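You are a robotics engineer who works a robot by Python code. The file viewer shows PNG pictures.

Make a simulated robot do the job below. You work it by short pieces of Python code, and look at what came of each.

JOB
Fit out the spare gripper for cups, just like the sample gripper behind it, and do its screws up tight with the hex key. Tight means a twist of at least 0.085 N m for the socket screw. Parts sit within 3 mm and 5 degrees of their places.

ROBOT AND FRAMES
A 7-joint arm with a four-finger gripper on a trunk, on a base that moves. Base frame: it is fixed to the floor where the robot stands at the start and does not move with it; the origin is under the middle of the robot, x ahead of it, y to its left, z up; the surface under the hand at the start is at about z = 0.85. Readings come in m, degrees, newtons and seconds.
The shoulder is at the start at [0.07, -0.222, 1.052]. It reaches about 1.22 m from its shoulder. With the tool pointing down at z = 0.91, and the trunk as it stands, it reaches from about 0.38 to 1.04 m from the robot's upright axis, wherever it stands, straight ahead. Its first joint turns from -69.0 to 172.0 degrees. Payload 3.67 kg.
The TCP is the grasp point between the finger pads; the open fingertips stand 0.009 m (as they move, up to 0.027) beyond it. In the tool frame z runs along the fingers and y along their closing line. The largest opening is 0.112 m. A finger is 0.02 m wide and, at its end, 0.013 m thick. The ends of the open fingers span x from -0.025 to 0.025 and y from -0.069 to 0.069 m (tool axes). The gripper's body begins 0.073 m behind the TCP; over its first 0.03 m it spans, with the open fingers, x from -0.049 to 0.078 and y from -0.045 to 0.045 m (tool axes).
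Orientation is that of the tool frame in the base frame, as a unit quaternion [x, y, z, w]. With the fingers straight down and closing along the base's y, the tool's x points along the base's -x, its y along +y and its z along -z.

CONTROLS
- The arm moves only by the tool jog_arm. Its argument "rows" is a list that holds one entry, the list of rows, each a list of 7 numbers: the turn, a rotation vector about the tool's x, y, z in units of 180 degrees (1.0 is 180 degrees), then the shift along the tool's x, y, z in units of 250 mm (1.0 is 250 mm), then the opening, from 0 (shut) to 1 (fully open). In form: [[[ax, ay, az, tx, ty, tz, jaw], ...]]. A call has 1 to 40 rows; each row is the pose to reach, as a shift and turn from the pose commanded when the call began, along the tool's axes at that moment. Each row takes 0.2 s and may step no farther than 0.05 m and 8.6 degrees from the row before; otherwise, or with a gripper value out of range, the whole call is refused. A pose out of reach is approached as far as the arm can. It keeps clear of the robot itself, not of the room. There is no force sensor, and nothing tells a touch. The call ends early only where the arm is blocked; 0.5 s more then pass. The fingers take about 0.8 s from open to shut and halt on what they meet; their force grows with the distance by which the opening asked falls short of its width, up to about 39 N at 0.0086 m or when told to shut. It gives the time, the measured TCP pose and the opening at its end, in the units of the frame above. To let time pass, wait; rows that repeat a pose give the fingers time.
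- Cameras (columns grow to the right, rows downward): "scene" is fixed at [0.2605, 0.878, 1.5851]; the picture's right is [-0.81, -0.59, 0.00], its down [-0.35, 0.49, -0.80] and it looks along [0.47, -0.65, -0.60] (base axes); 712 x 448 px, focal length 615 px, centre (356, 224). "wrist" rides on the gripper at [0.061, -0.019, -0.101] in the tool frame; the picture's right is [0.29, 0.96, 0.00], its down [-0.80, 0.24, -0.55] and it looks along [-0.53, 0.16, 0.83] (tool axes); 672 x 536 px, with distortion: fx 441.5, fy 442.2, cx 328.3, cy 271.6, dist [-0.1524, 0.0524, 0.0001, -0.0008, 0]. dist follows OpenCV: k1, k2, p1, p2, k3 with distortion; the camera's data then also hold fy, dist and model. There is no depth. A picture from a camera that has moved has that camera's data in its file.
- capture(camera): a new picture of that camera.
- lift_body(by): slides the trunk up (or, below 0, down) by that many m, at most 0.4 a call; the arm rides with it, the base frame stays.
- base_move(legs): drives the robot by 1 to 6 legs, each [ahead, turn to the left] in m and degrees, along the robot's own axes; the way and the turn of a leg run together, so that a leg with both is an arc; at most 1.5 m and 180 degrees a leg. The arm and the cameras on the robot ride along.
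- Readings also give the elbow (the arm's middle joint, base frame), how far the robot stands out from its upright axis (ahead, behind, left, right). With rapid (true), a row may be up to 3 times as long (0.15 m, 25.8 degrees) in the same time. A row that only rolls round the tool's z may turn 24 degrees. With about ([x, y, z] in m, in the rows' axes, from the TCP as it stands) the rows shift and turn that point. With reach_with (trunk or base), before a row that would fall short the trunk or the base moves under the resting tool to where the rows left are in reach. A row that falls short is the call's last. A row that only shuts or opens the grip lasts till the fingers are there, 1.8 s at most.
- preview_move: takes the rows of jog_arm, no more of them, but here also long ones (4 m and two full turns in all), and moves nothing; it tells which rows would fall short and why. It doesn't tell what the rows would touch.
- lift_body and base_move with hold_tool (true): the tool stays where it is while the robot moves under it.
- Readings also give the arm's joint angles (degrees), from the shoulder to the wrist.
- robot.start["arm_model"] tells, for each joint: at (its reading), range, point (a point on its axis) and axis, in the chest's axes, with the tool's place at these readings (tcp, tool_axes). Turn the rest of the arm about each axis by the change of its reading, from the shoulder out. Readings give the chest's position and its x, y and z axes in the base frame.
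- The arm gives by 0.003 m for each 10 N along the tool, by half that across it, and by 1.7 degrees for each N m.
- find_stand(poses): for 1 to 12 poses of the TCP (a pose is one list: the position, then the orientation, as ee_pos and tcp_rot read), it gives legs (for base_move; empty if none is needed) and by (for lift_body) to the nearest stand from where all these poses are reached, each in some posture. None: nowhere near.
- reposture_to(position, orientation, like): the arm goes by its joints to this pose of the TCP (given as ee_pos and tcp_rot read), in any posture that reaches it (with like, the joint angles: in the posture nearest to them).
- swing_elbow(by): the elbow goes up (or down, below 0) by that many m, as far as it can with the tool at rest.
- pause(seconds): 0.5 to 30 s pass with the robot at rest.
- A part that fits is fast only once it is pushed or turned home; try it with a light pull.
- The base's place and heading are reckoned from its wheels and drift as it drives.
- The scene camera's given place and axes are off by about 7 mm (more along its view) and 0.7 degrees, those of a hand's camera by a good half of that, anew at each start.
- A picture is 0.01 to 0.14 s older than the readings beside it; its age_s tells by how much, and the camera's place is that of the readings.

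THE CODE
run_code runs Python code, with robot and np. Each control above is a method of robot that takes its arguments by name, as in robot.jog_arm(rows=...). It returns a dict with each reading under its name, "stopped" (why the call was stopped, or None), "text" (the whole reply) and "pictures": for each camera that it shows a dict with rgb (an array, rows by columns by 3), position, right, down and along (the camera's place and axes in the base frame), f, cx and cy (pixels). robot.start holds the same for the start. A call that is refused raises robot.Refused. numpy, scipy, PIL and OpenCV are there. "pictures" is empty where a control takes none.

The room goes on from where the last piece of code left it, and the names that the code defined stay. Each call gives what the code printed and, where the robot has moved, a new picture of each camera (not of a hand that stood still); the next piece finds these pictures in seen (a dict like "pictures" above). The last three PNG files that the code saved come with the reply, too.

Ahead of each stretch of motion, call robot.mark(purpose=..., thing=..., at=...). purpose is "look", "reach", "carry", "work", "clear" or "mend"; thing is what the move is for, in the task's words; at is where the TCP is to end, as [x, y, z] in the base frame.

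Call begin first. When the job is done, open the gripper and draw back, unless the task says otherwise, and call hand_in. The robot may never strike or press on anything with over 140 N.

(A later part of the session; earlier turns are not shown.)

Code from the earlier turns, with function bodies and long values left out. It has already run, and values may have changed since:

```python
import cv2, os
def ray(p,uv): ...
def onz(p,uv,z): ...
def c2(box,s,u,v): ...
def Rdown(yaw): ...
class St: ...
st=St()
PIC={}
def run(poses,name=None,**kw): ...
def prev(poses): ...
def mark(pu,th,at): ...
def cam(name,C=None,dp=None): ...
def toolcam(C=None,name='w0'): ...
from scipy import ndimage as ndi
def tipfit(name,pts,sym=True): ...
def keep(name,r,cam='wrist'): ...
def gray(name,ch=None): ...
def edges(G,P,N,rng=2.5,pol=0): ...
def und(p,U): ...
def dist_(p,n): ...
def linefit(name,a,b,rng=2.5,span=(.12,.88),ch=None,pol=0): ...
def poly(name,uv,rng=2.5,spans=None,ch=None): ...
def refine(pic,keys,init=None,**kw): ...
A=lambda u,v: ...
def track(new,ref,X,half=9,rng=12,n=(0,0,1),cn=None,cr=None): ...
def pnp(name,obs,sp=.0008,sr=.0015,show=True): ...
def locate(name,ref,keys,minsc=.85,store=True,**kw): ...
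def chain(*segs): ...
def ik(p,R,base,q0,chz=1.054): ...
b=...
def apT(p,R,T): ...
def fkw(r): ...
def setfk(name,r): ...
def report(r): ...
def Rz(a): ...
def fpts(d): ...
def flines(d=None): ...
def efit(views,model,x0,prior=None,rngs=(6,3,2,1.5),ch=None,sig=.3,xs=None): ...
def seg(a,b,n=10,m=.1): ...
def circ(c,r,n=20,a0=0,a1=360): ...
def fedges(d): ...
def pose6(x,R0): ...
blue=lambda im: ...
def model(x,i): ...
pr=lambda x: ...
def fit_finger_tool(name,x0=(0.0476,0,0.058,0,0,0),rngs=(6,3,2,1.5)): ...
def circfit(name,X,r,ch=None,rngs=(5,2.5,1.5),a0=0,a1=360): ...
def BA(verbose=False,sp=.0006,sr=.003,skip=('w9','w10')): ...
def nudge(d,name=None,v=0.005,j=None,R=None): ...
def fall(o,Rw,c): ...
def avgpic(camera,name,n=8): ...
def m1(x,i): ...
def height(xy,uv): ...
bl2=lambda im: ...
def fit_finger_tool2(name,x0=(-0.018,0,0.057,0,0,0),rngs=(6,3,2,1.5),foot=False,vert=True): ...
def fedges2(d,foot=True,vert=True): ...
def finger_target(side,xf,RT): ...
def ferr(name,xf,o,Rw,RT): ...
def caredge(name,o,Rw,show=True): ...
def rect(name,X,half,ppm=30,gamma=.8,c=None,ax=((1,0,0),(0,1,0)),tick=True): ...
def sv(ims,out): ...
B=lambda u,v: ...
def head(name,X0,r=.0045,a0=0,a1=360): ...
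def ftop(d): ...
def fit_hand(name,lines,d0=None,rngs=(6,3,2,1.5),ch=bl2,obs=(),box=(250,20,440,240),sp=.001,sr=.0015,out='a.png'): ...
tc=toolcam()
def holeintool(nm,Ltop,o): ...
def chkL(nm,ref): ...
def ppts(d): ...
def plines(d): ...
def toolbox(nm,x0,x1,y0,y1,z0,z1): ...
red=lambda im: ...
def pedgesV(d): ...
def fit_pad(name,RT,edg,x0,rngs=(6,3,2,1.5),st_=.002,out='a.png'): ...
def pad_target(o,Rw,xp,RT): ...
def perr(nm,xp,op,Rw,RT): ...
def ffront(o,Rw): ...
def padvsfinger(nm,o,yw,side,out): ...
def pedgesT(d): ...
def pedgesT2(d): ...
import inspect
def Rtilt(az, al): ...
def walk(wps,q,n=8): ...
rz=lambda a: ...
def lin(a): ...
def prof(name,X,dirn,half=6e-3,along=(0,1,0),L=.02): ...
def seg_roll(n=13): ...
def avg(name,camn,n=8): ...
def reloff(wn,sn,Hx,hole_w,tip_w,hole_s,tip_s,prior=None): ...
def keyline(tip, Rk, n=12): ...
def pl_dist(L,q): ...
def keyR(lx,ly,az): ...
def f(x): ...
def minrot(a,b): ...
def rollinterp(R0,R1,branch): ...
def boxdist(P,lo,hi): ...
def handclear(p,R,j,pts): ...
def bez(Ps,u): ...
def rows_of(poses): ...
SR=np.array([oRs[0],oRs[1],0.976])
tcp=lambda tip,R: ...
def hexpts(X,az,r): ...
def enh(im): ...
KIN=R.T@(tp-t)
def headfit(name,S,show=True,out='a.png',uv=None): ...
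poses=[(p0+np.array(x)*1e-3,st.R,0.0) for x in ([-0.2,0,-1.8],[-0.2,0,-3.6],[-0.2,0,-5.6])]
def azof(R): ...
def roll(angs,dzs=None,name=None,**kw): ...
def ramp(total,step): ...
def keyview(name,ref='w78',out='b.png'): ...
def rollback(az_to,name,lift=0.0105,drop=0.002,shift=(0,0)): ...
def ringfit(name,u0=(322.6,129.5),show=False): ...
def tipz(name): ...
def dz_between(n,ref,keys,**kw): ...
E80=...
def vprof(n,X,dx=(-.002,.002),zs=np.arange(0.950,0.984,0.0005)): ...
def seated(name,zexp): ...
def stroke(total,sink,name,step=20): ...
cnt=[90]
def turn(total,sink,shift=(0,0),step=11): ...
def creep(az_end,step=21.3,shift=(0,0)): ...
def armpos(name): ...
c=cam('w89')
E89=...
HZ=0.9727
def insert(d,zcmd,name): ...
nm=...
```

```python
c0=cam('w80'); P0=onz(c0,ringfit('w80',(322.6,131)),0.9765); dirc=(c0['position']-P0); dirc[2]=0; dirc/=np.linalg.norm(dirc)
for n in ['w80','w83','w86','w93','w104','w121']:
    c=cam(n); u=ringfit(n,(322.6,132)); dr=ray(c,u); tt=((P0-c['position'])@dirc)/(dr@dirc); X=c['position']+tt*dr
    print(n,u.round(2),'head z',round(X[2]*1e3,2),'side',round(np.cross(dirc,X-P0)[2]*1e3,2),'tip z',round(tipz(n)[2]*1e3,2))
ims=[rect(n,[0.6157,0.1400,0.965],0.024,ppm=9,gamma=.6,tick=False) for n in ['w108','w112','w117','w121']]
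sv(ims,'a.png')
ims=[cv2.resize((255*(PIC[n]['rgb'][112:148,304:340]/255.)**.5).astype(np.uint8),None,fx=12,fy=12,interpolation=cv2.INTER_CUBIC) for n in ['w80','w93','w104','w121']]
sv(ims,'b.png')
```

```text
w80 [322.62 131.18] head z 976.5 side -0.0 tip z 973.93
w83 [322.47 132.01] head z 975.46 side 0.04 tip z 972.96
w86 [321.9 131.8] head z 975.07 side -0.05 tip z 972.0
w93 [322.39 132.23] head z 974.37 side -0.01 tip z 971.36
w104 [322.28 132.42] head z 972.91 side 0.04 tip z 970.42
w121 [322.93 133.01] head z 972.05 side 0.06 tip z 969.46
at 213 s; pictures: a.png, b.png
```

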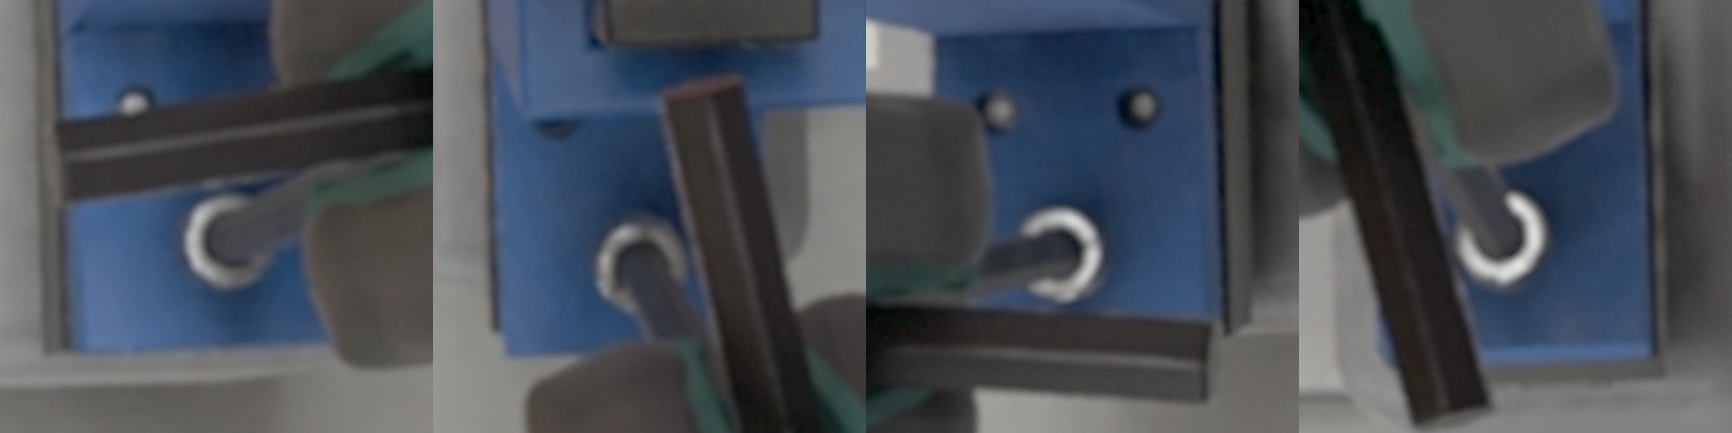

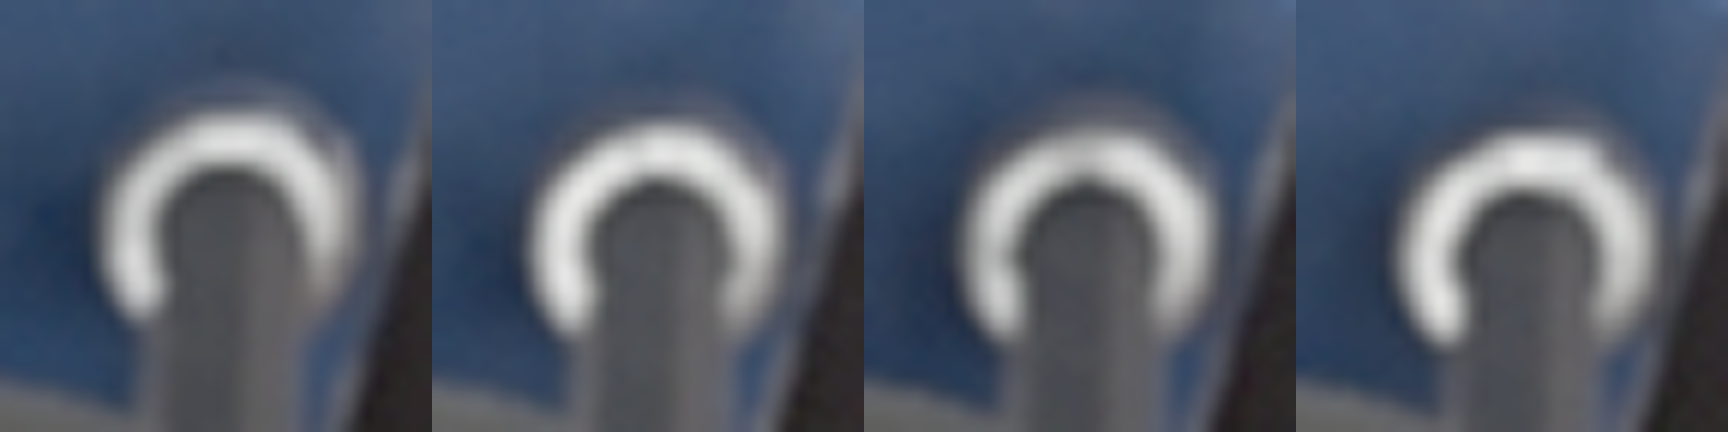

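```python
c=cam('w78'); E78=['boltL','boltL3','nailL','shR']+[onz(c,u,z) for u,z in [((135,106),.8606),((520,77),.925),((579,50),.857),((167,143),.8606),((534,347),.857)]]
dz_between('w108','w78',E78,half=8)
def headz(n,ref,z0):
    c0=cam(ref); P0=onz(c0,ringfit(ref,(322.6,131)),z0); dirc=(c0['position']-P0); dirc[2]=0; dirc/=np.linalg.norm(dirc)
    c=cam(n); dr=ray(c,ringfit(n,(322.3,132))); X=c['position']+((P0-c['position'])@dirc)/(dr@dirc)*dr; return (X[2]-z0)*1e3
print('head sink',headz('w108','w78',0.977))
for n in ['w68','w69','w70','w71','w73']:
    XS=np.array([0.8815,0.2727]); z,a1=vprof(n,XS,(-0.0005,0.002)); z,a2=vprof(n,XS,(-0.010,-0.008)); z,a3=vprof(n,XS,(0.008,0.011))
    def edge(z,pv,z0,z1):
        m=(z>=z0)&(z<=z1); g=np.gradient(pv)[m]; g=np.abs(g); w=np.clip(g-g.max()*.3,0,None); return (w@z[m])/w.sum()*1e3
    print(n,cam(n)['position'][2].round(3),'sample: top',edge(z,a1[0],.970,.978).round(2),'foot top',edge(z,a3[0],.963,.970).round(2),'foot bottom',edge(z,a2[1],.955,.962).round(2))
z,a1=vprof('w73',SR,(-0.001,0.001)); z,a2=vprof('w73',SR,(0.008,0.012))
print('ours: top',edge(z,a1[0],.976,.981),'head bottom',edge(z,a1[0],.969,.974),'foot top',edge(z,a2[1],.966,.970),'bottom',edge(z,a2[1],.956,.962))
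```

```text
w108 vs w78 n 9 rms 0.17 tip move [-0.37 -0.15 -4.33]
head sink -3.5018536221317342
w68 0.963 sample: top 972.55 foot top 966.04 foot bottom 958.14
w69 0.953 sample: top 972.82 foot top 966.32 foot bottom 958.49
w70 0.947 sample: top 973.2 foot top 966.66 foot bottom 958.85
w71 0.939 sample: top 972.58 foot top 966.46 foot bottom 958.62
w73 0.938 sample: top 973.04 foot top 966.94 foot bottom 959.06
ours: top 977.7730683774084 head bottom 971.1092334867211 foot top 967.6374601826774 bottom 958.9419668321866
at 213 s; pictures: none, as the robot has not moved
```

```python
KIN[0]=0.0108
r=rollback(230.5,'122',lift=0.0095,drop=0.002,shift=(-0.0002,0.0001)); cnt[0]=123
print(tipz('w122'))
HZ=0.9718
d=headfit('w122',np.array([0,0,HZ]),uv=ringfit('w122',(322.6,129),show=True))
```

```text
t 217.3 stop None cmd [0.6213 0.1443 1.0722] ee-cmd [ 1.4  0.1 -0.9] fk-cmd [ 1.1 -0.9  1.3] rot [-0.17 -0.05  0.05] fkrot [-0.08 -0.14  0.07] gap 0.0051 
   q [99.2, 54.1, 97.0, 128.6, 103.1, 97.9, -155.0] chest [0.0771, 0.3145, 1.1635] elbow [0.4764, -0.3054, 1.2248] [330.0, -20.0]
[0.6158 0.135  0.974 ]
w122 [322.62 129.97   8.17] 29 0.19
head px [322.6181 129.9673] tip-head [0.13 0.03 2.2 ]
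at 217 s; pictures: scene, wrist, a.png
```

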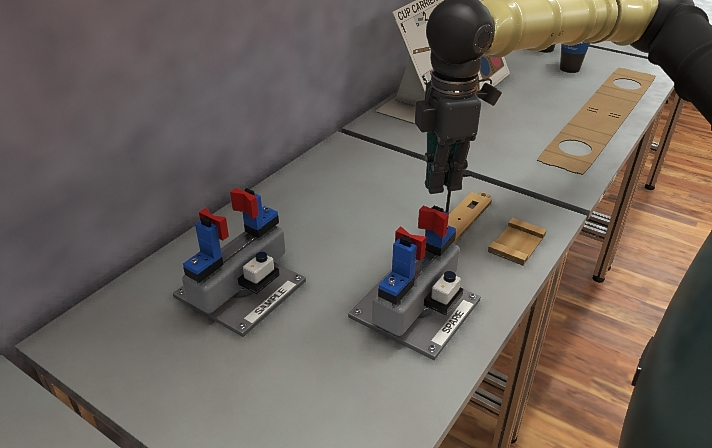

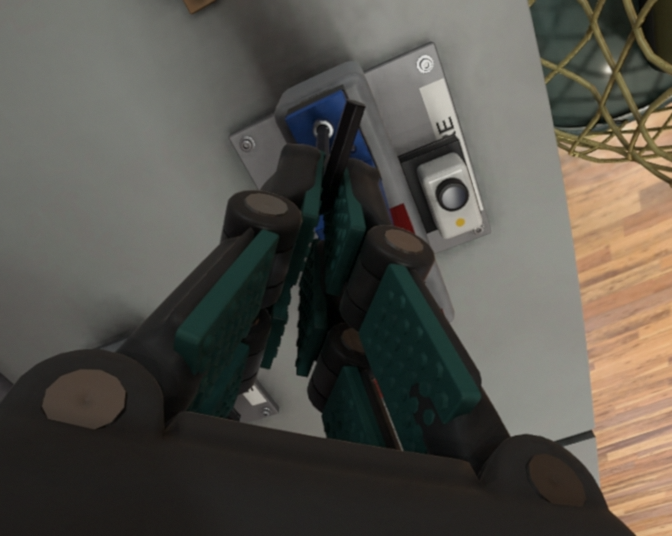

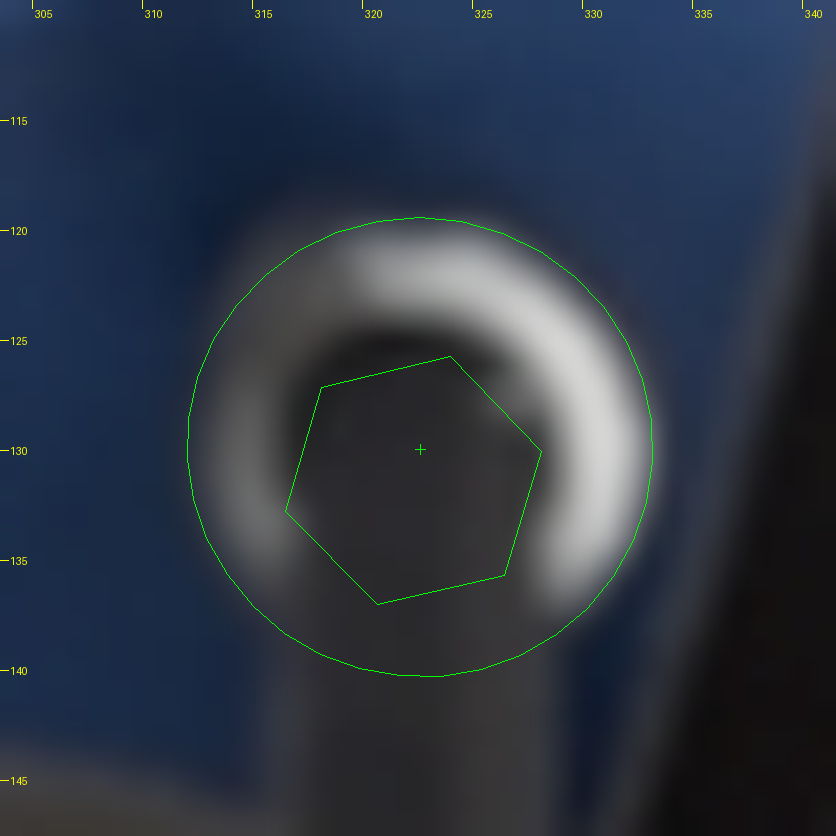

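```python
r=insert([0.0001,0.0],0.9652,'123'); cnt[0]=124
if seated('w123',0.9695):
    st.j=0.0285
    r,lag,nm=turn(8,0.0); g0=r['finger_gap']; l0=lag
    while st.az>-70 and abs(lag)<1.2 and r['finger_gap']<=g0+0.0001 and not r['stopped']:
        r,lag,nm=turn(16,0.00005,step=8.4)
    keyview(nm)
else: keyview('w123')
```

```text
t 218.2 stop None cmd [0.6212 0.1443 1.0647] ee-cmd [1.2 0.2 3.7] fk-cmd [ 1.2 -0.7  4.3] rot [ 0.09 -0.06  0.05] fkrot [ 0.02 -0.12 -0.11] gap 0.0051 
   q [98.9, 54.2, 96.7, 128.7, 102.7, 97.5, -154.9] chest [0.0767, 0.3147, 1.1636] elbow [0.475, -0.3065, 1.2181] [330.0, -20.0]
tip [0.6157 0.1354 0.9695] cmd tip [0.6143 0.136  0.9652]
seated? True [322.36 132.47] 0.9695
124 t 219.0 az 222.5 gap 0.0051 arm [-9.5  9.9] ring [322.4 132.8] tipz 0.9694 dz 4.2 yaw lag fk/ee 0.23 0.19 j7 -147.4 None
125 t 219.8 az 206.5 gap 0.0051 arm [-10.5   9.4] ring [321.7 133.4] tipz 0.9696 dz 4.4 yaw lag fk/ee 0.24 0.2 j7 -132.0 None
126 t 220.6 az 190.5 gap 0.0051 arm [-11.    8.7] ring [321.6 131.7] tipz 0.9692 dz 4.1 yaw lag fk/ee 0.17 0.15 j7 -116.4 None
at 221 s; pictures: scene, wrist, b.png
```

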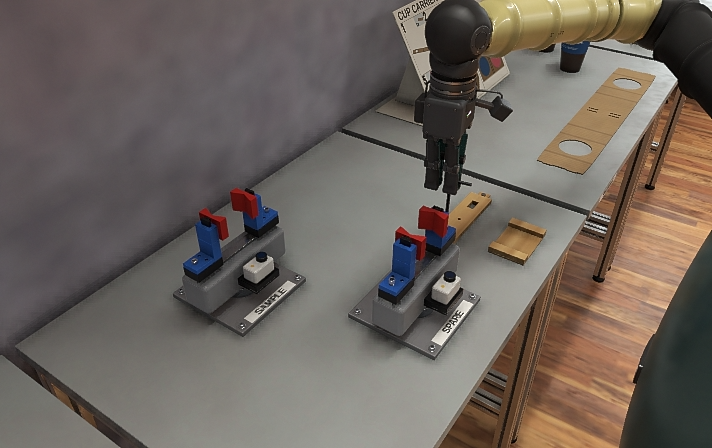

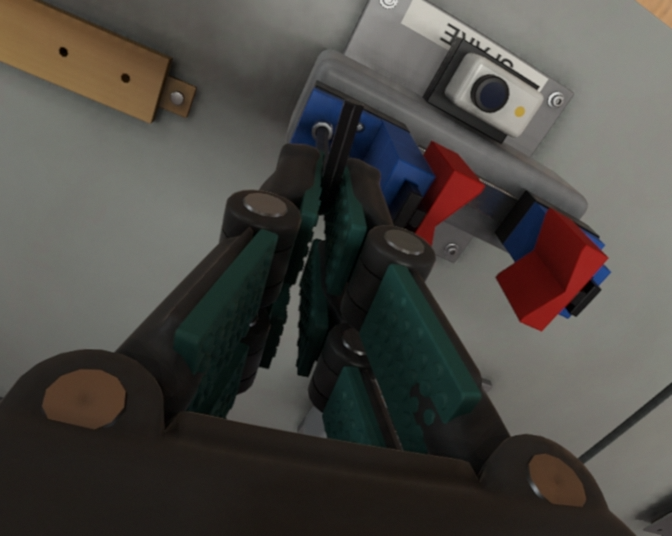

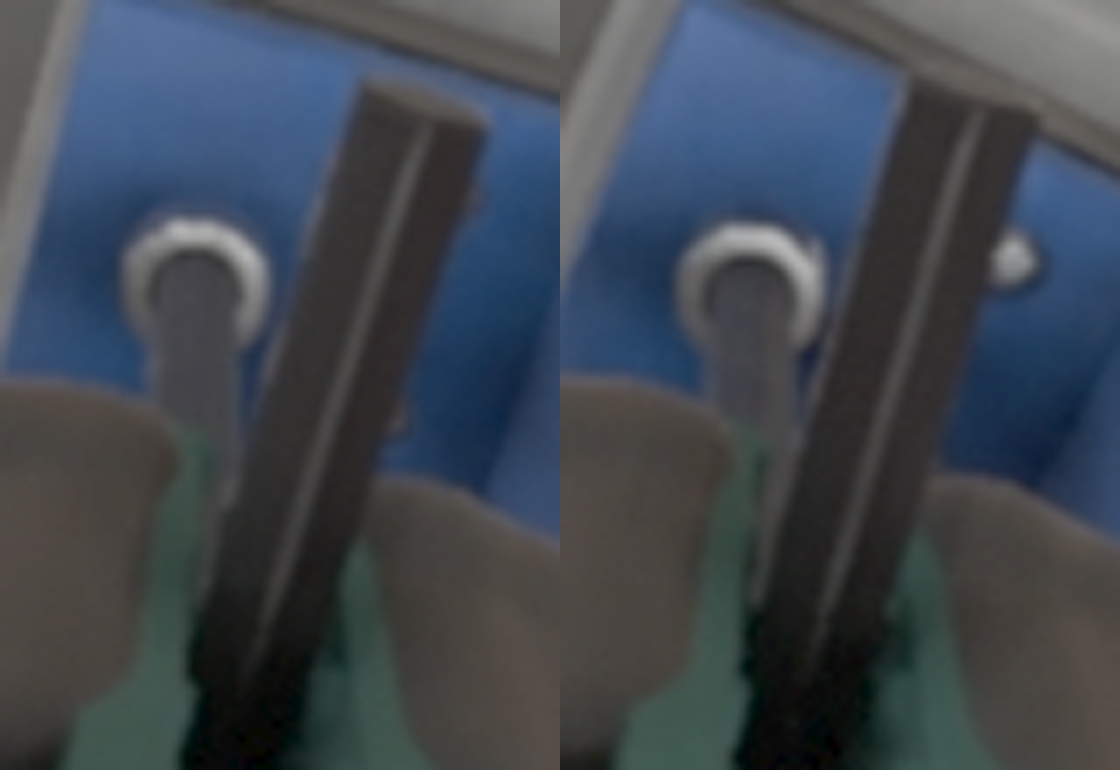

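```python
def fingers(name,ref='w123'):
    out=[]
    for (u,v) in [(266,205),(402,242)]:
        G=lambda n:np.log(PIC[n]['rgb'].mean(-1)+10)
        def gm(n,h): 
            a=ndi.gaussian_gradient_magnitude(G(n)[v-h:v+h+1,u-h-12:u+h+13],1.0); return cv2.resize(a.astype(np.float32),None,fx=5,fy=5,interpolation=cv2.INTER_CUBIC)
        T=gm(ref,18); I=gm(name,30); M=cv2.matchTemplate(I,T,cv2.TM_CCOEFF_NORMED); y,x=np.unravel_index(M.argmax(),M.shape); out.append((x-60)/5)
    return np.array(out)
for n in ['w124','w125','w126']: print(n,fingers(n))
for i in range(4):
    r,lag,nm=turn(12,0.00003,step=8.4); f_=fingers(nm); print('   fingers',f_)
    if abs(lag)>5 or r['finger_gap']>0.0056 or r['stopped']: break
keyview(nm)
```

```text
w124 [-1.  1.]
w125 [-1.   0.4]
w126 [-1.   0.8]
127 t 221.4 az 178.5 gap 0.0051 arm [-12.3   7.4] ring [321.  131.4] tipz 0.9689 dz 3.8 yaw lag fk/ee 0.37 0.34 j7 -104.9 None
   fingers [-1.   0.4]
128 t 222.2 az 166.5 gap 0.0051 arm [-14.3   5.8] ring [321.  131.6] tipz 0.9681 dz 3.0 yaw lag fk/ee 0.29 0.27 j7 -93.3 None
   fingers [-1.2  1.2]
129 t 223.0 az 154.5 gap 0.0051 arm [-14.8   4.8] ring [319.9 131.9] tipz 0.9668 dz 1.8 yaw lag fk/ee 0.16 0.19 j7 -81.5 None
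   fingers [-1.2  0.8]
at 223 s; pictures: scene, wrist, b.png
```

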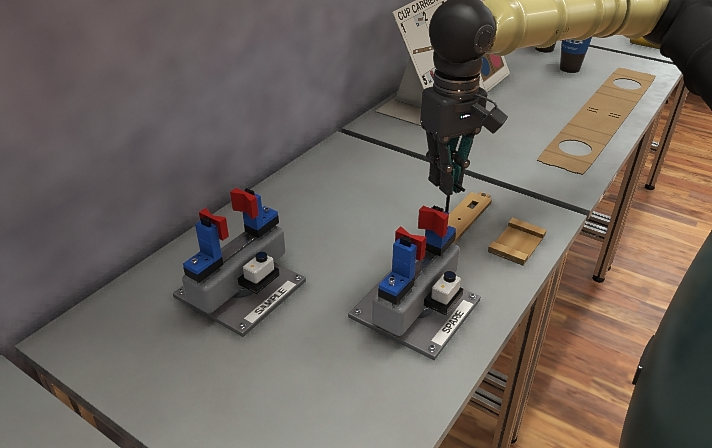

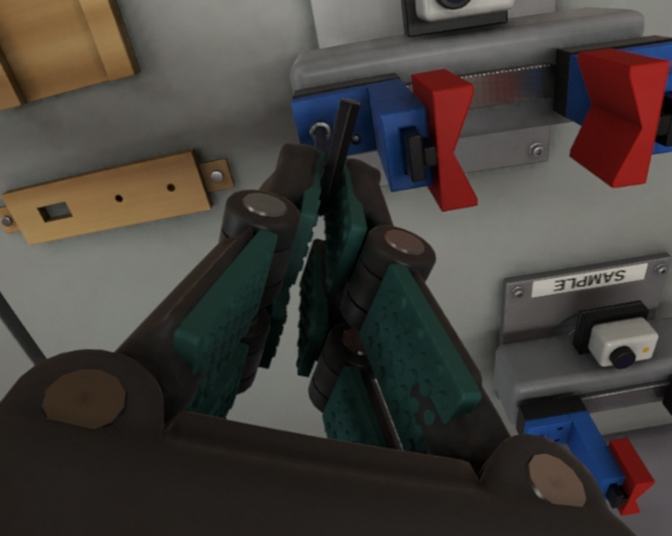

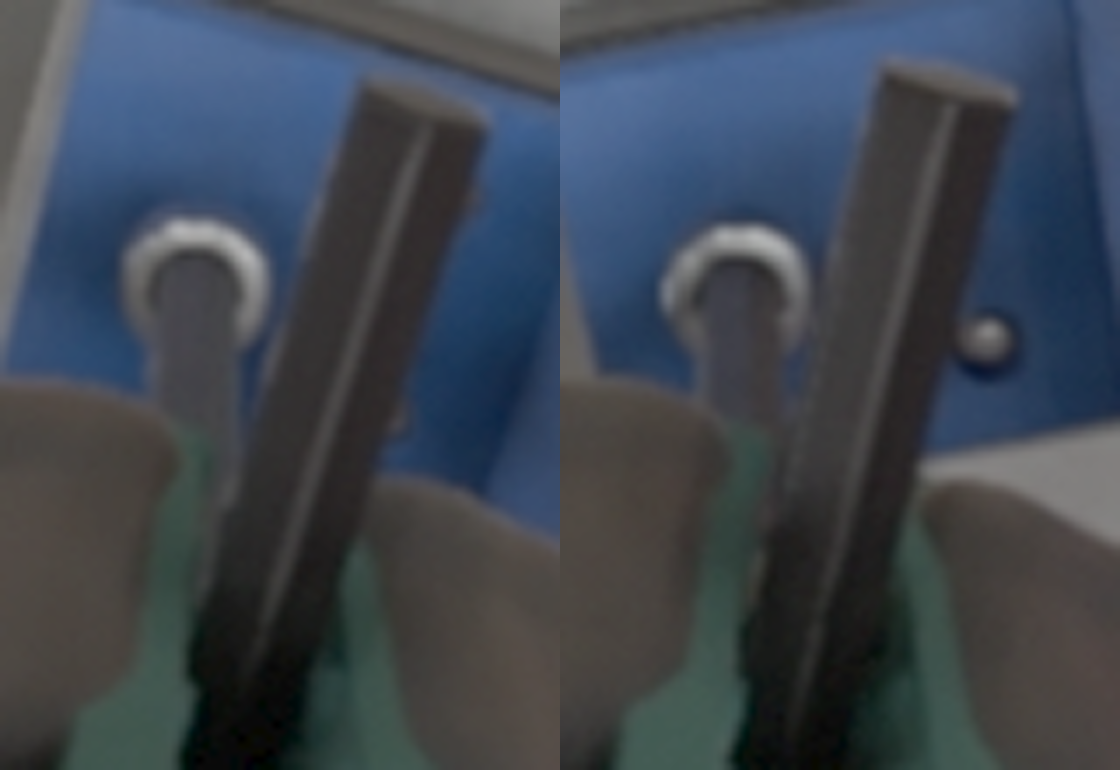

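```python
def armpos(name,exp=0.3):
    I=PIC[name]['rgb'].astype(float); ds=np.arange(-40,20,.1); P_=[]
    for v in range(106,114):
        uc=352.4-(v-112)*(0.315+0.012*min(exp,0)); P_.append([ndi.map_coordinates(I[...,k],[np.full(len(ds),v),uc+ds],order=3) for k in range(3)])
    P_=np.mean(P_,0); g=np.linalg.norm(ndi.gaussian_filter1d(np.log(P_+8),4,order=1,axis=1),axis=0)
    pk=[i for i in range(3,len(ds)-3) if g[i]==g[max(i-10,0):i+11].max() and g[i]>0.004]
    prs=[(a,b) for a in pk for b in pk if 178<b-a<210]
    if not prs: return np.array([99.,99.])
    a,b=max(prs,key=lambda q:np.log(g[q[0]]*g[q[1]])-0.25*abs((ds[q[0]]+ds[q[1]])/2-exp)); return np.array([ds[a],ds[b]])
EXP=[-5.]
_ap=armpos
def armpos(name): 
    a=_ap(name,EXP[0]); return a
for i in range(3):
    r,lag,nm=turn(15,0.00015,step=8.4); f_=fingers(nm); print('   fingers',f_); EXP[0]=lag
    if abs(lag)>11 or f_[1]-f_[0]>4.0 or r['finger_gap']>0.0056 or r['stopped']: break
keyview(nm)
```

```text
130 t 223.8 az 139.5 gap 0.0056 arm [-16.    3.1] ring [319.6 133. ] tipz 0.9677 dz 2.8 yaw lag fk/ee 0.33 0.35 j7 -66.7 None
   fingers [-1.8  1.2]
131 t 224.5 az 124.5 gap 0.0061 arm [-17.8   1.4] ring [319.9 133.3] tipz 0.9671 dz 2.4 yaw lag fk/ee 0.25 0.2 j7 -51.8 None
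   fingers [-2.   1.4]
at 224 s; pictures: scene, wrist, b.png
```

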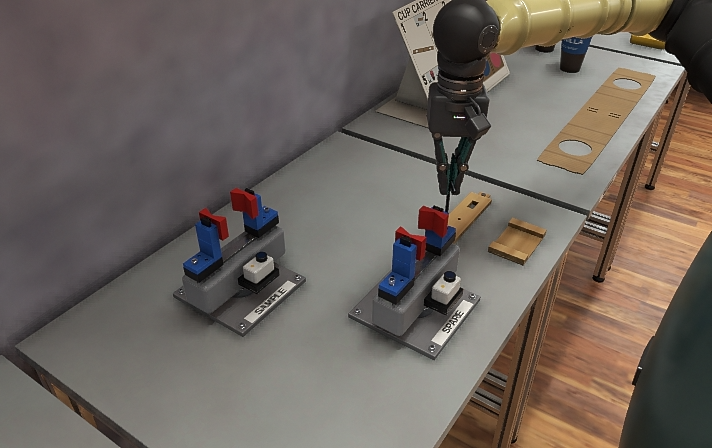

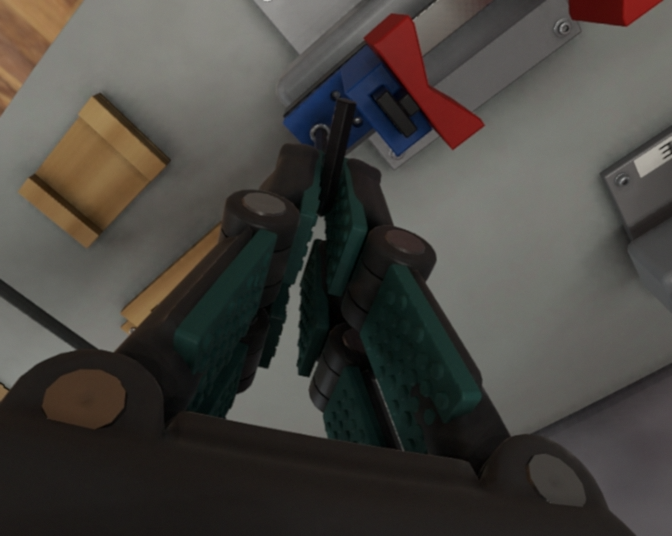

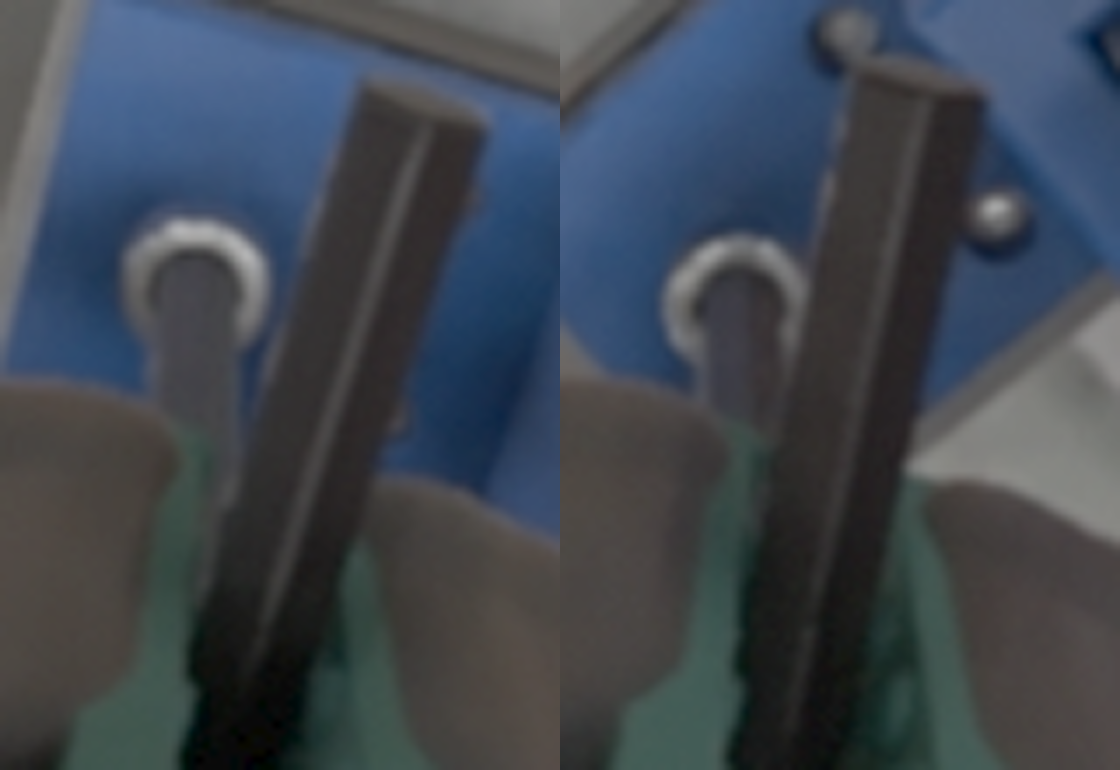

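```python
for i in range(3):
    r,lag,nm=turn(16,0.00005,step=8.4); f_=fingers(nm); print('   fingers',f_); EXP[0]=lag
    if abs(lag)>20 or r['finger_gap']>0.0074 or r['stopped']: break
keyview(nm)
```

```text
132 t 225.3 az 108.5 gap 0.0065 arm [-23.6  -4. ] ring [320.1 133.3] tipz 0.9679 dz 3.2 yaw lag fk/ee 0.19 0.45 j7 -35.6 None
   fingers [-3.4  2.8]
133 t 226.1 az 92.5 gap 0.0073 arm [-28.7  -9.9] ring [320.9 135. ] tipz 0.9676 dz 2.9 yaw lag fk/ee 0.64 0.56 j7 -20.1 None
   fingers [-4.8  4.4]
134 t 226.8 az 76.5 gap 0.0081 arm [-33.6 -14.7] ring [319.9 132.8] tipz 0.9674 dz 2.7 yaw lag fk/ee 0.61 0.57 j7 -3.8 None
   fingers [-6.   5.4]
at 227 s; pictures: scene, wrist, b.png
```

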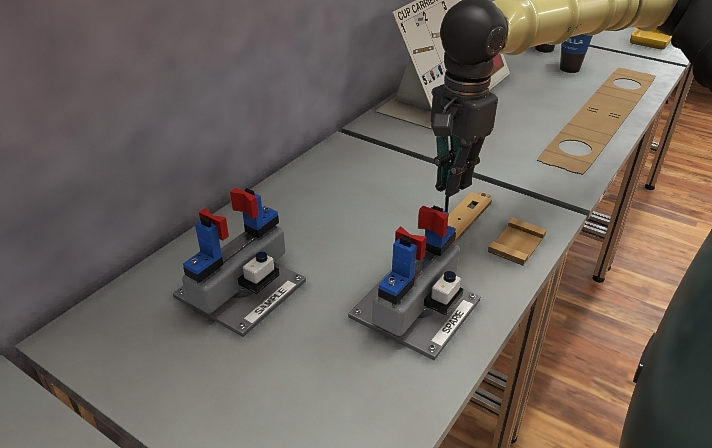

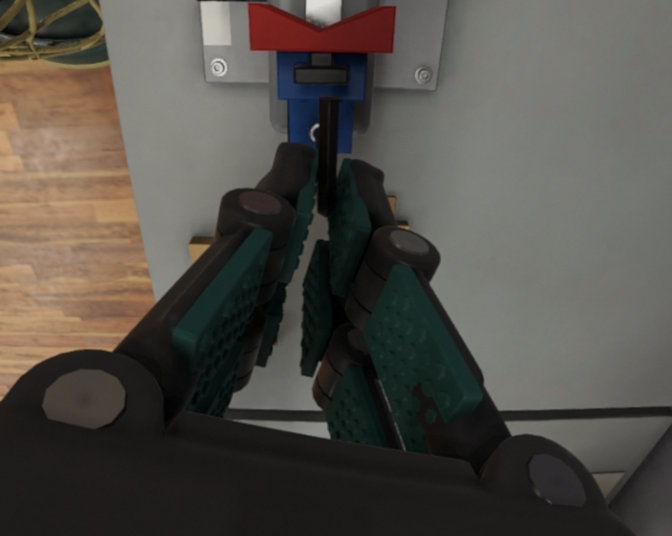

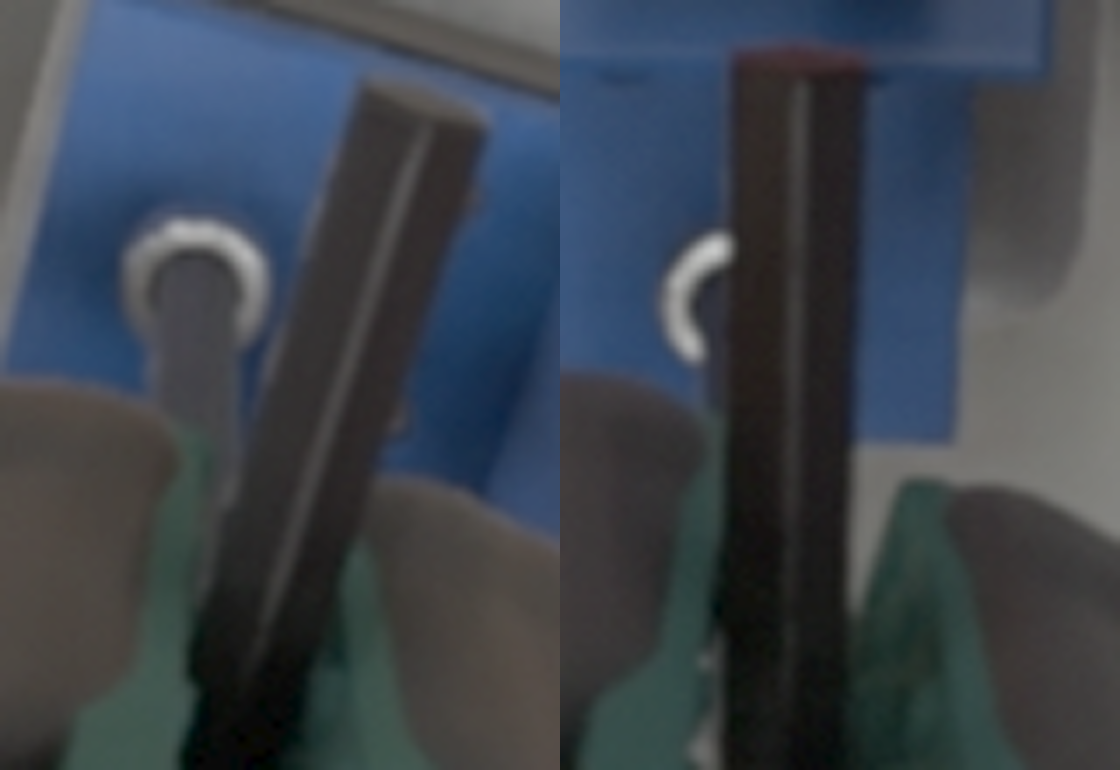

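```python
tc=toolcam() if len(inspect.signature(toolcam).parameters)==0 else toolcam('w134')
def twist(p1,p2):
    a,b=onz(tc,p1,0.006),onz(tc,p2,0.006); return np.degrees(np.arctan2(b[1]-a[1],b[0]-a[0]))
tw=twist(c2((295,90,375,200),7,785-560,700),c2((295,90,375,200),7,802-560,85))-twist(c2((295,90,375,200),7,255,660),c2((295,90,375,200),7,422,130)); print('twist',tw)
mark('clear','screw',st.p+[0,0,0.012])
ax=st.p+st.R@KIN; a0=st.az; b=abs(tw)+3
seq=[(b*.45,0,0.0285),(b*.9,0.0005,0.0285),(b,0.001,0.0),(b,0.0025,0.0),(b,0.006,0.0),(b,0.012,0.0)]
poses=[(tcp(ax+[0,0,z],Rdown(a0+a)),Rdown(a0+a),j) for a,z,j in seq]
r=run(poses,'135',rapid=bool(b*.45>8.5)); st.az=a0+b; avg('w135','wrist',4); cnt[0]=136
EXP[0]=0.3; print(armpos('w135'),tipz('w135')); keyview('w135')
d=headfit('w135',np.array([0,0,0.9715]),uv=ringfit('w135',(322.6,127),show=True))
```

```text
Traceback (most recent call last):
  File "code149", line 1, in <module>
    tc=toolcam() if len(inspect.signature(toolcam).parameters)==0 else toolcam('w134')
                                                                       ~~~~~~~^^^^^^^^
  File "code10", line 36, in toolcam
    C=C or CAL; return mk(PIC[name],C['tm'],C['Rm'])
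                                    ~^^^^^^
TypeError: string indices must be integers, not 'str'
at 227 s; pictures: none, as the robot has not moved
```

```python
tc=toolcam()
def twist(p1,p2):
    a,b=onz(tc,p1,0.006),onz(tc,p2,0.006); return np.degrees(np.arctan2(b[1]-a[1],b[0]-a[0]))
tw=twist(c2((295,90,375,200),7,785-560,700),c2((295,90,375,200),7,802-560,85))-twist(c2((295,90,375,200),7,255,660),c2((295,90,375,200),7,422,130)); print('twist',tw)
assert 10<abs(tw)<20
mark('clear','screw',st.p+[0,0,0.012])
ax=st.p+st.R@KIN; a0=st.az; b=abs(tw)+3
seq=[(b*.45,0,0.0285),(b*.9,0.0005,0.0285),(b,0.001,0.0),(b,0.0025,0.0),(b,0.006,0.0),(b,0.012,0.0)]
poses=[(tcp(ax+[0,0,z],Rdown(a0+a)),Rdown(a0+a),j) for a,z,j in seq]
r=run(poses,'135',rapid=bool(b*.45>8.5)); st.az=a0+b; avg('w135','wrist',4); cnt[0]=136
EXP[0]=0.3; print(armpos('w135'),tipz('w135')); keyview('w135')
d=headfit('w135',np.array([0,0,0.9715]),uv=ringfit('w135',(322.6,127),show=True))
```

```text
twist -14.604560951413564
t 228.3 stop None cmd [0.6151 0.1252 1.0761] ee-cmd [1.1 1.3 2.1] fk-cmd [ 0.5 -0.6  0.7] rot [ 0.05 -0.11  0.01] fkrot [-0.03 -0.   -0.  ] gap 0.0051 
   q [105.4, 56.8, 89.9, 129.6, 104.6, 94.5, -20.9] chest [0.0767, 0.3141, 1.1682] elbow [0.448, -0.3209, 1.2513] [190.0, -150.0]
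[-9.8  9.8] [0.6148 0.1354 0.9773]
w135 [320.86 127.75   7.87] 29 0.33
head px [320.862  127.7516] tip-head [0.78 0.12 5.79]
at 228 s; pictures: scene, wrist, b.png, a.png
```

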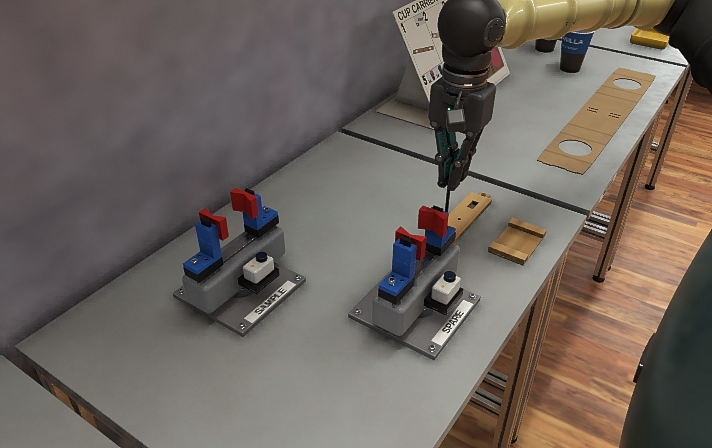

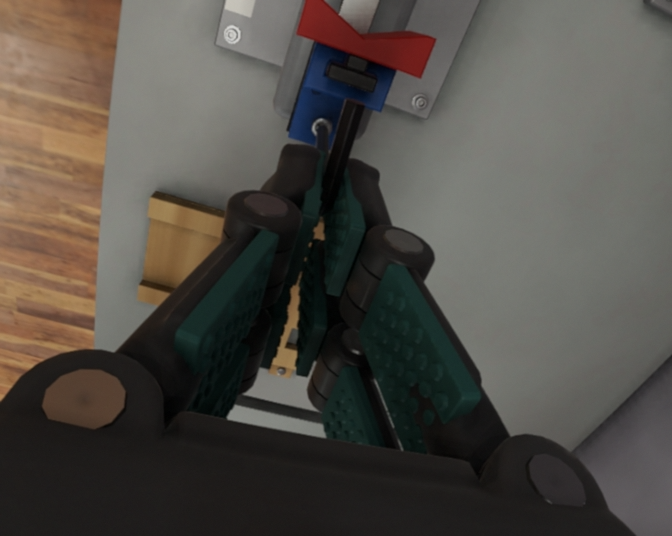

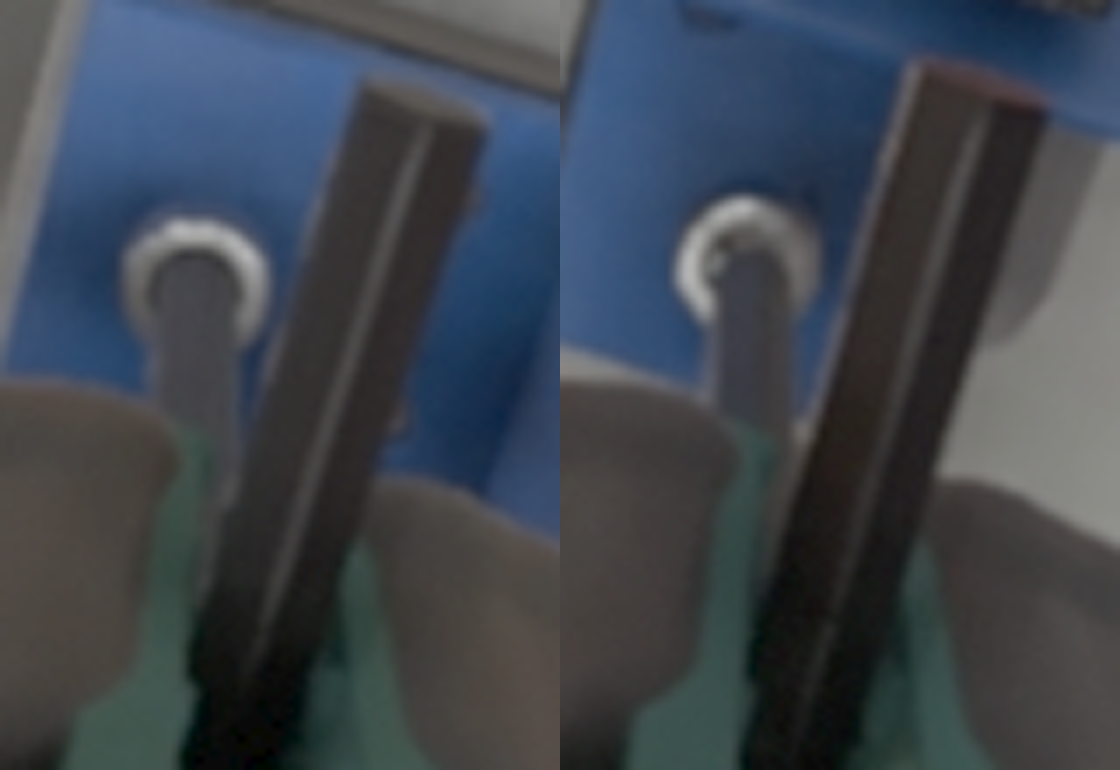

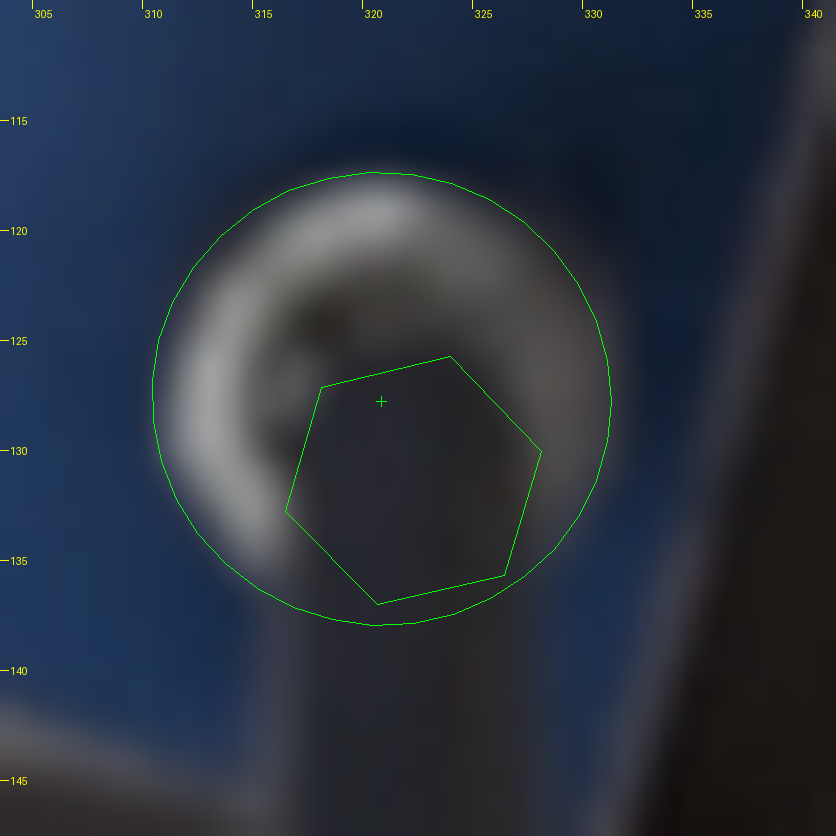

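```python
KIN[0]=0.0110
ax=st.p+st.R@KIN; a0=st.az; a1=241.6
end=np.array([0.6101,0.3000,0.9800])
mark('carry','hex key',tcp(end-[0,0,0.009],Rdown(a1)))
ctrl=[ax,ax+[0,-0.004,0.10],ax+[0,-0.01,0.10],(ax+end)/2+[0,0,0.075],end+[0,0.01,0.10],end+[0,0.004,0.10],end]
fine=np.array([bez(ctrl,u) for u in np.linspace(0,1,400)]); L=np.r_[0,np.cumsum(np.linalg.norm(np.diff(fine,axis=0),axis=1))]
n=20; w=np.ones(n); w[0]=.5; w[-1]=.3; w[-2]=.6; us=np.cumsum(w)/w.sum()
tips=np.array([[np.interp(u*L[-1],L,fine[:,k]) for k in range(3)] for u in us]); print(tips.round(3).tolist())
poses=[(tcp(tp,Rdown(a0+(a1-a0)*u)),Rdown(a0+(a1-a0)*u),0.) for tp,u in zip(tips,us)]
obst=[((0.585,0.158,0.95),(0.642,0.277,1.028))]
print('clear',min(boxdist(tips,*b) for b in obst))
assert min(boxdist(tips,*b) for b in obst)>0.014
prev(poses)
r=run(poses,'136'); st.az=a1; avg('w136','wrist',4); cnt[0]=137
print(tipz('w136'))
HZ=0.9770
d=headfit('w136',np.array([0,0,HZ]),uv=ringfit('w136',(322.6,127),show=True))
```

```text
[[0.614, 0.136, 0.985], [0.614, 0.135, 1.002], [0.614, 0.135, 1.018], [0.614, 0.137, 1.035], [0.614, 0.143, 1.05], [0.614, 0.157, 1.06], [0.613, 0.173, 1.064], [0.613, 0.189, 1.066], [0.612, 0.206, 1.067], [0.612, 0.223, 1.067], [0.612, 0.239, 1.067], [0.611, 0.256, 1.067], [0.611, 0.273, 1.064], [0.611, 0.288, 1.058], [0.61, 0.298, 1.045], [0.61, 0.301, 1.028], [0.61, 0.301, 1.012], [0.61, 0.301, 0.995], [0.61, 0.3, 0.985], [0.61, 0.3, 0.98]]
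clear 0.02212819390024326
every row is in reach
t 232.7 stop None cmd [0.6154 0.3097 1.0795] ee-cmd [0.9 0.6 0.4] fk-cmd [ 1.6 -1.1  0.3] rot [-0.06 -0.01 -0.02] fkrot [ 0.06  0.02 -0.1 ] gap 0.0051 
   q [97.6, 33.9, 98.6, 123.5, 102.4, 97.1, -150.8] chest [0.0767, 0.3143, 1.1685] elbow [0.5922, -0.1669, 1.2306] [360.0, -20.0]
[0.6116 0.299  0.9802]
w136 [323.8  128.27   8.06] 24 0.16
head px [323.8034 128.275 ] tip-head [0.68 0.27 3.25]
at 233 s; pictures: scene, wrist, a.png
```

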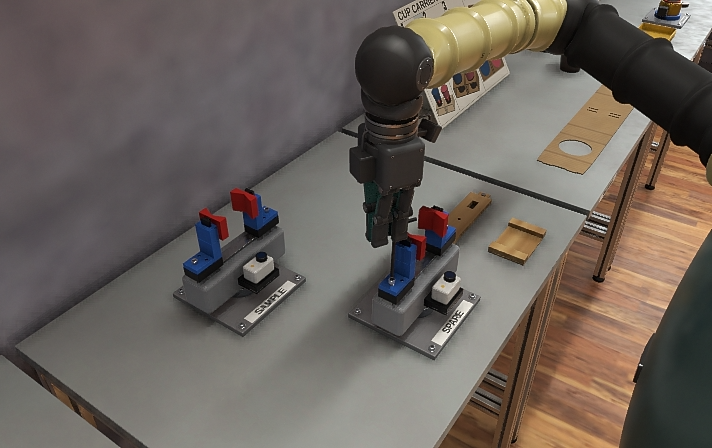

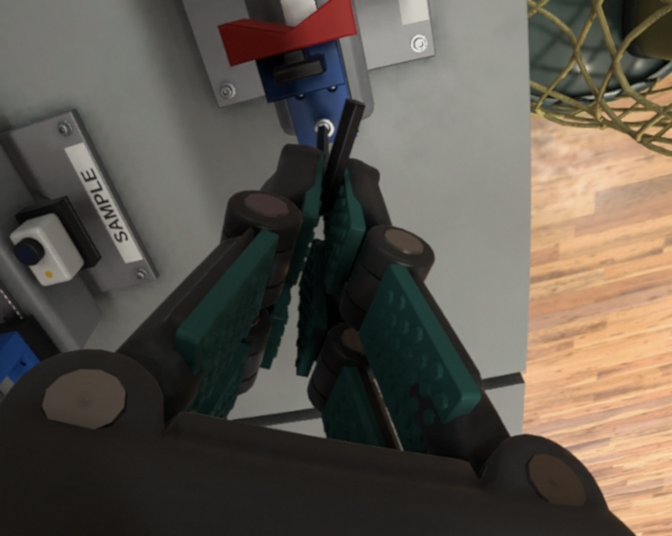

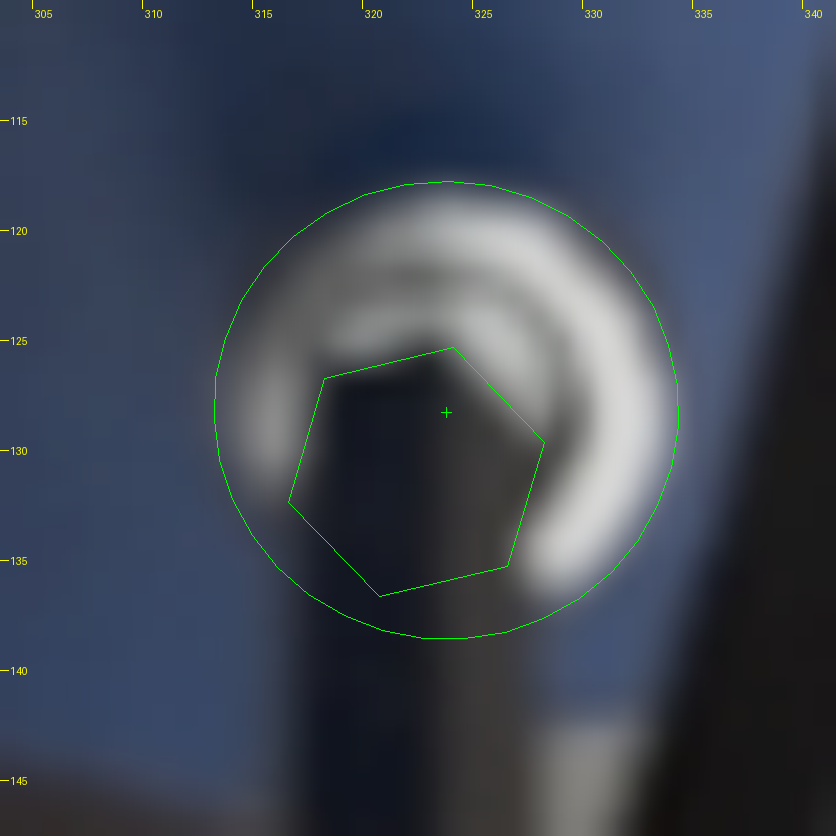

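```python
r=insert([0.00065,0.00027],0.9712,'137'); cnt[0]=138
if seated('w137',0.9745):
    mark('work','screw',tcp(st.p+st.R@KIN,Rdown(241.6-305.2)))
    r=stroke(305.2,0.0012,'138'); cnt[0]=139; print(armpos('w138')); keyview('w138','w137')
else: keyview('w137')
```

```text
t 233.7 stop None cmd [0.6147 0.3094 1.0707] ee-cmd [ 1.5 -1.2  4.6] fk-cmd [ 0.8 -1.2  5. ] rot [ 0.1  -0.05 -0.18] fkrot [ 0.07 -0.07 -0.09] gap 0.0051 
   q [97.4, 34.0, 98.3, 123.8, 102.0, 96.8, -150.7] chest [0.0762, 0.3143, 1.1687] elbow [0.594, -0.1669, 1.2311] [360.0, -20.0]
tip [0.6104 0.2987 0.9762] cmd tip [0.6094 0.2997 0.9712]
seated? False [322.39 132.22] 0.9762
at 234 s; pictures: scene, wrist, b.png
```

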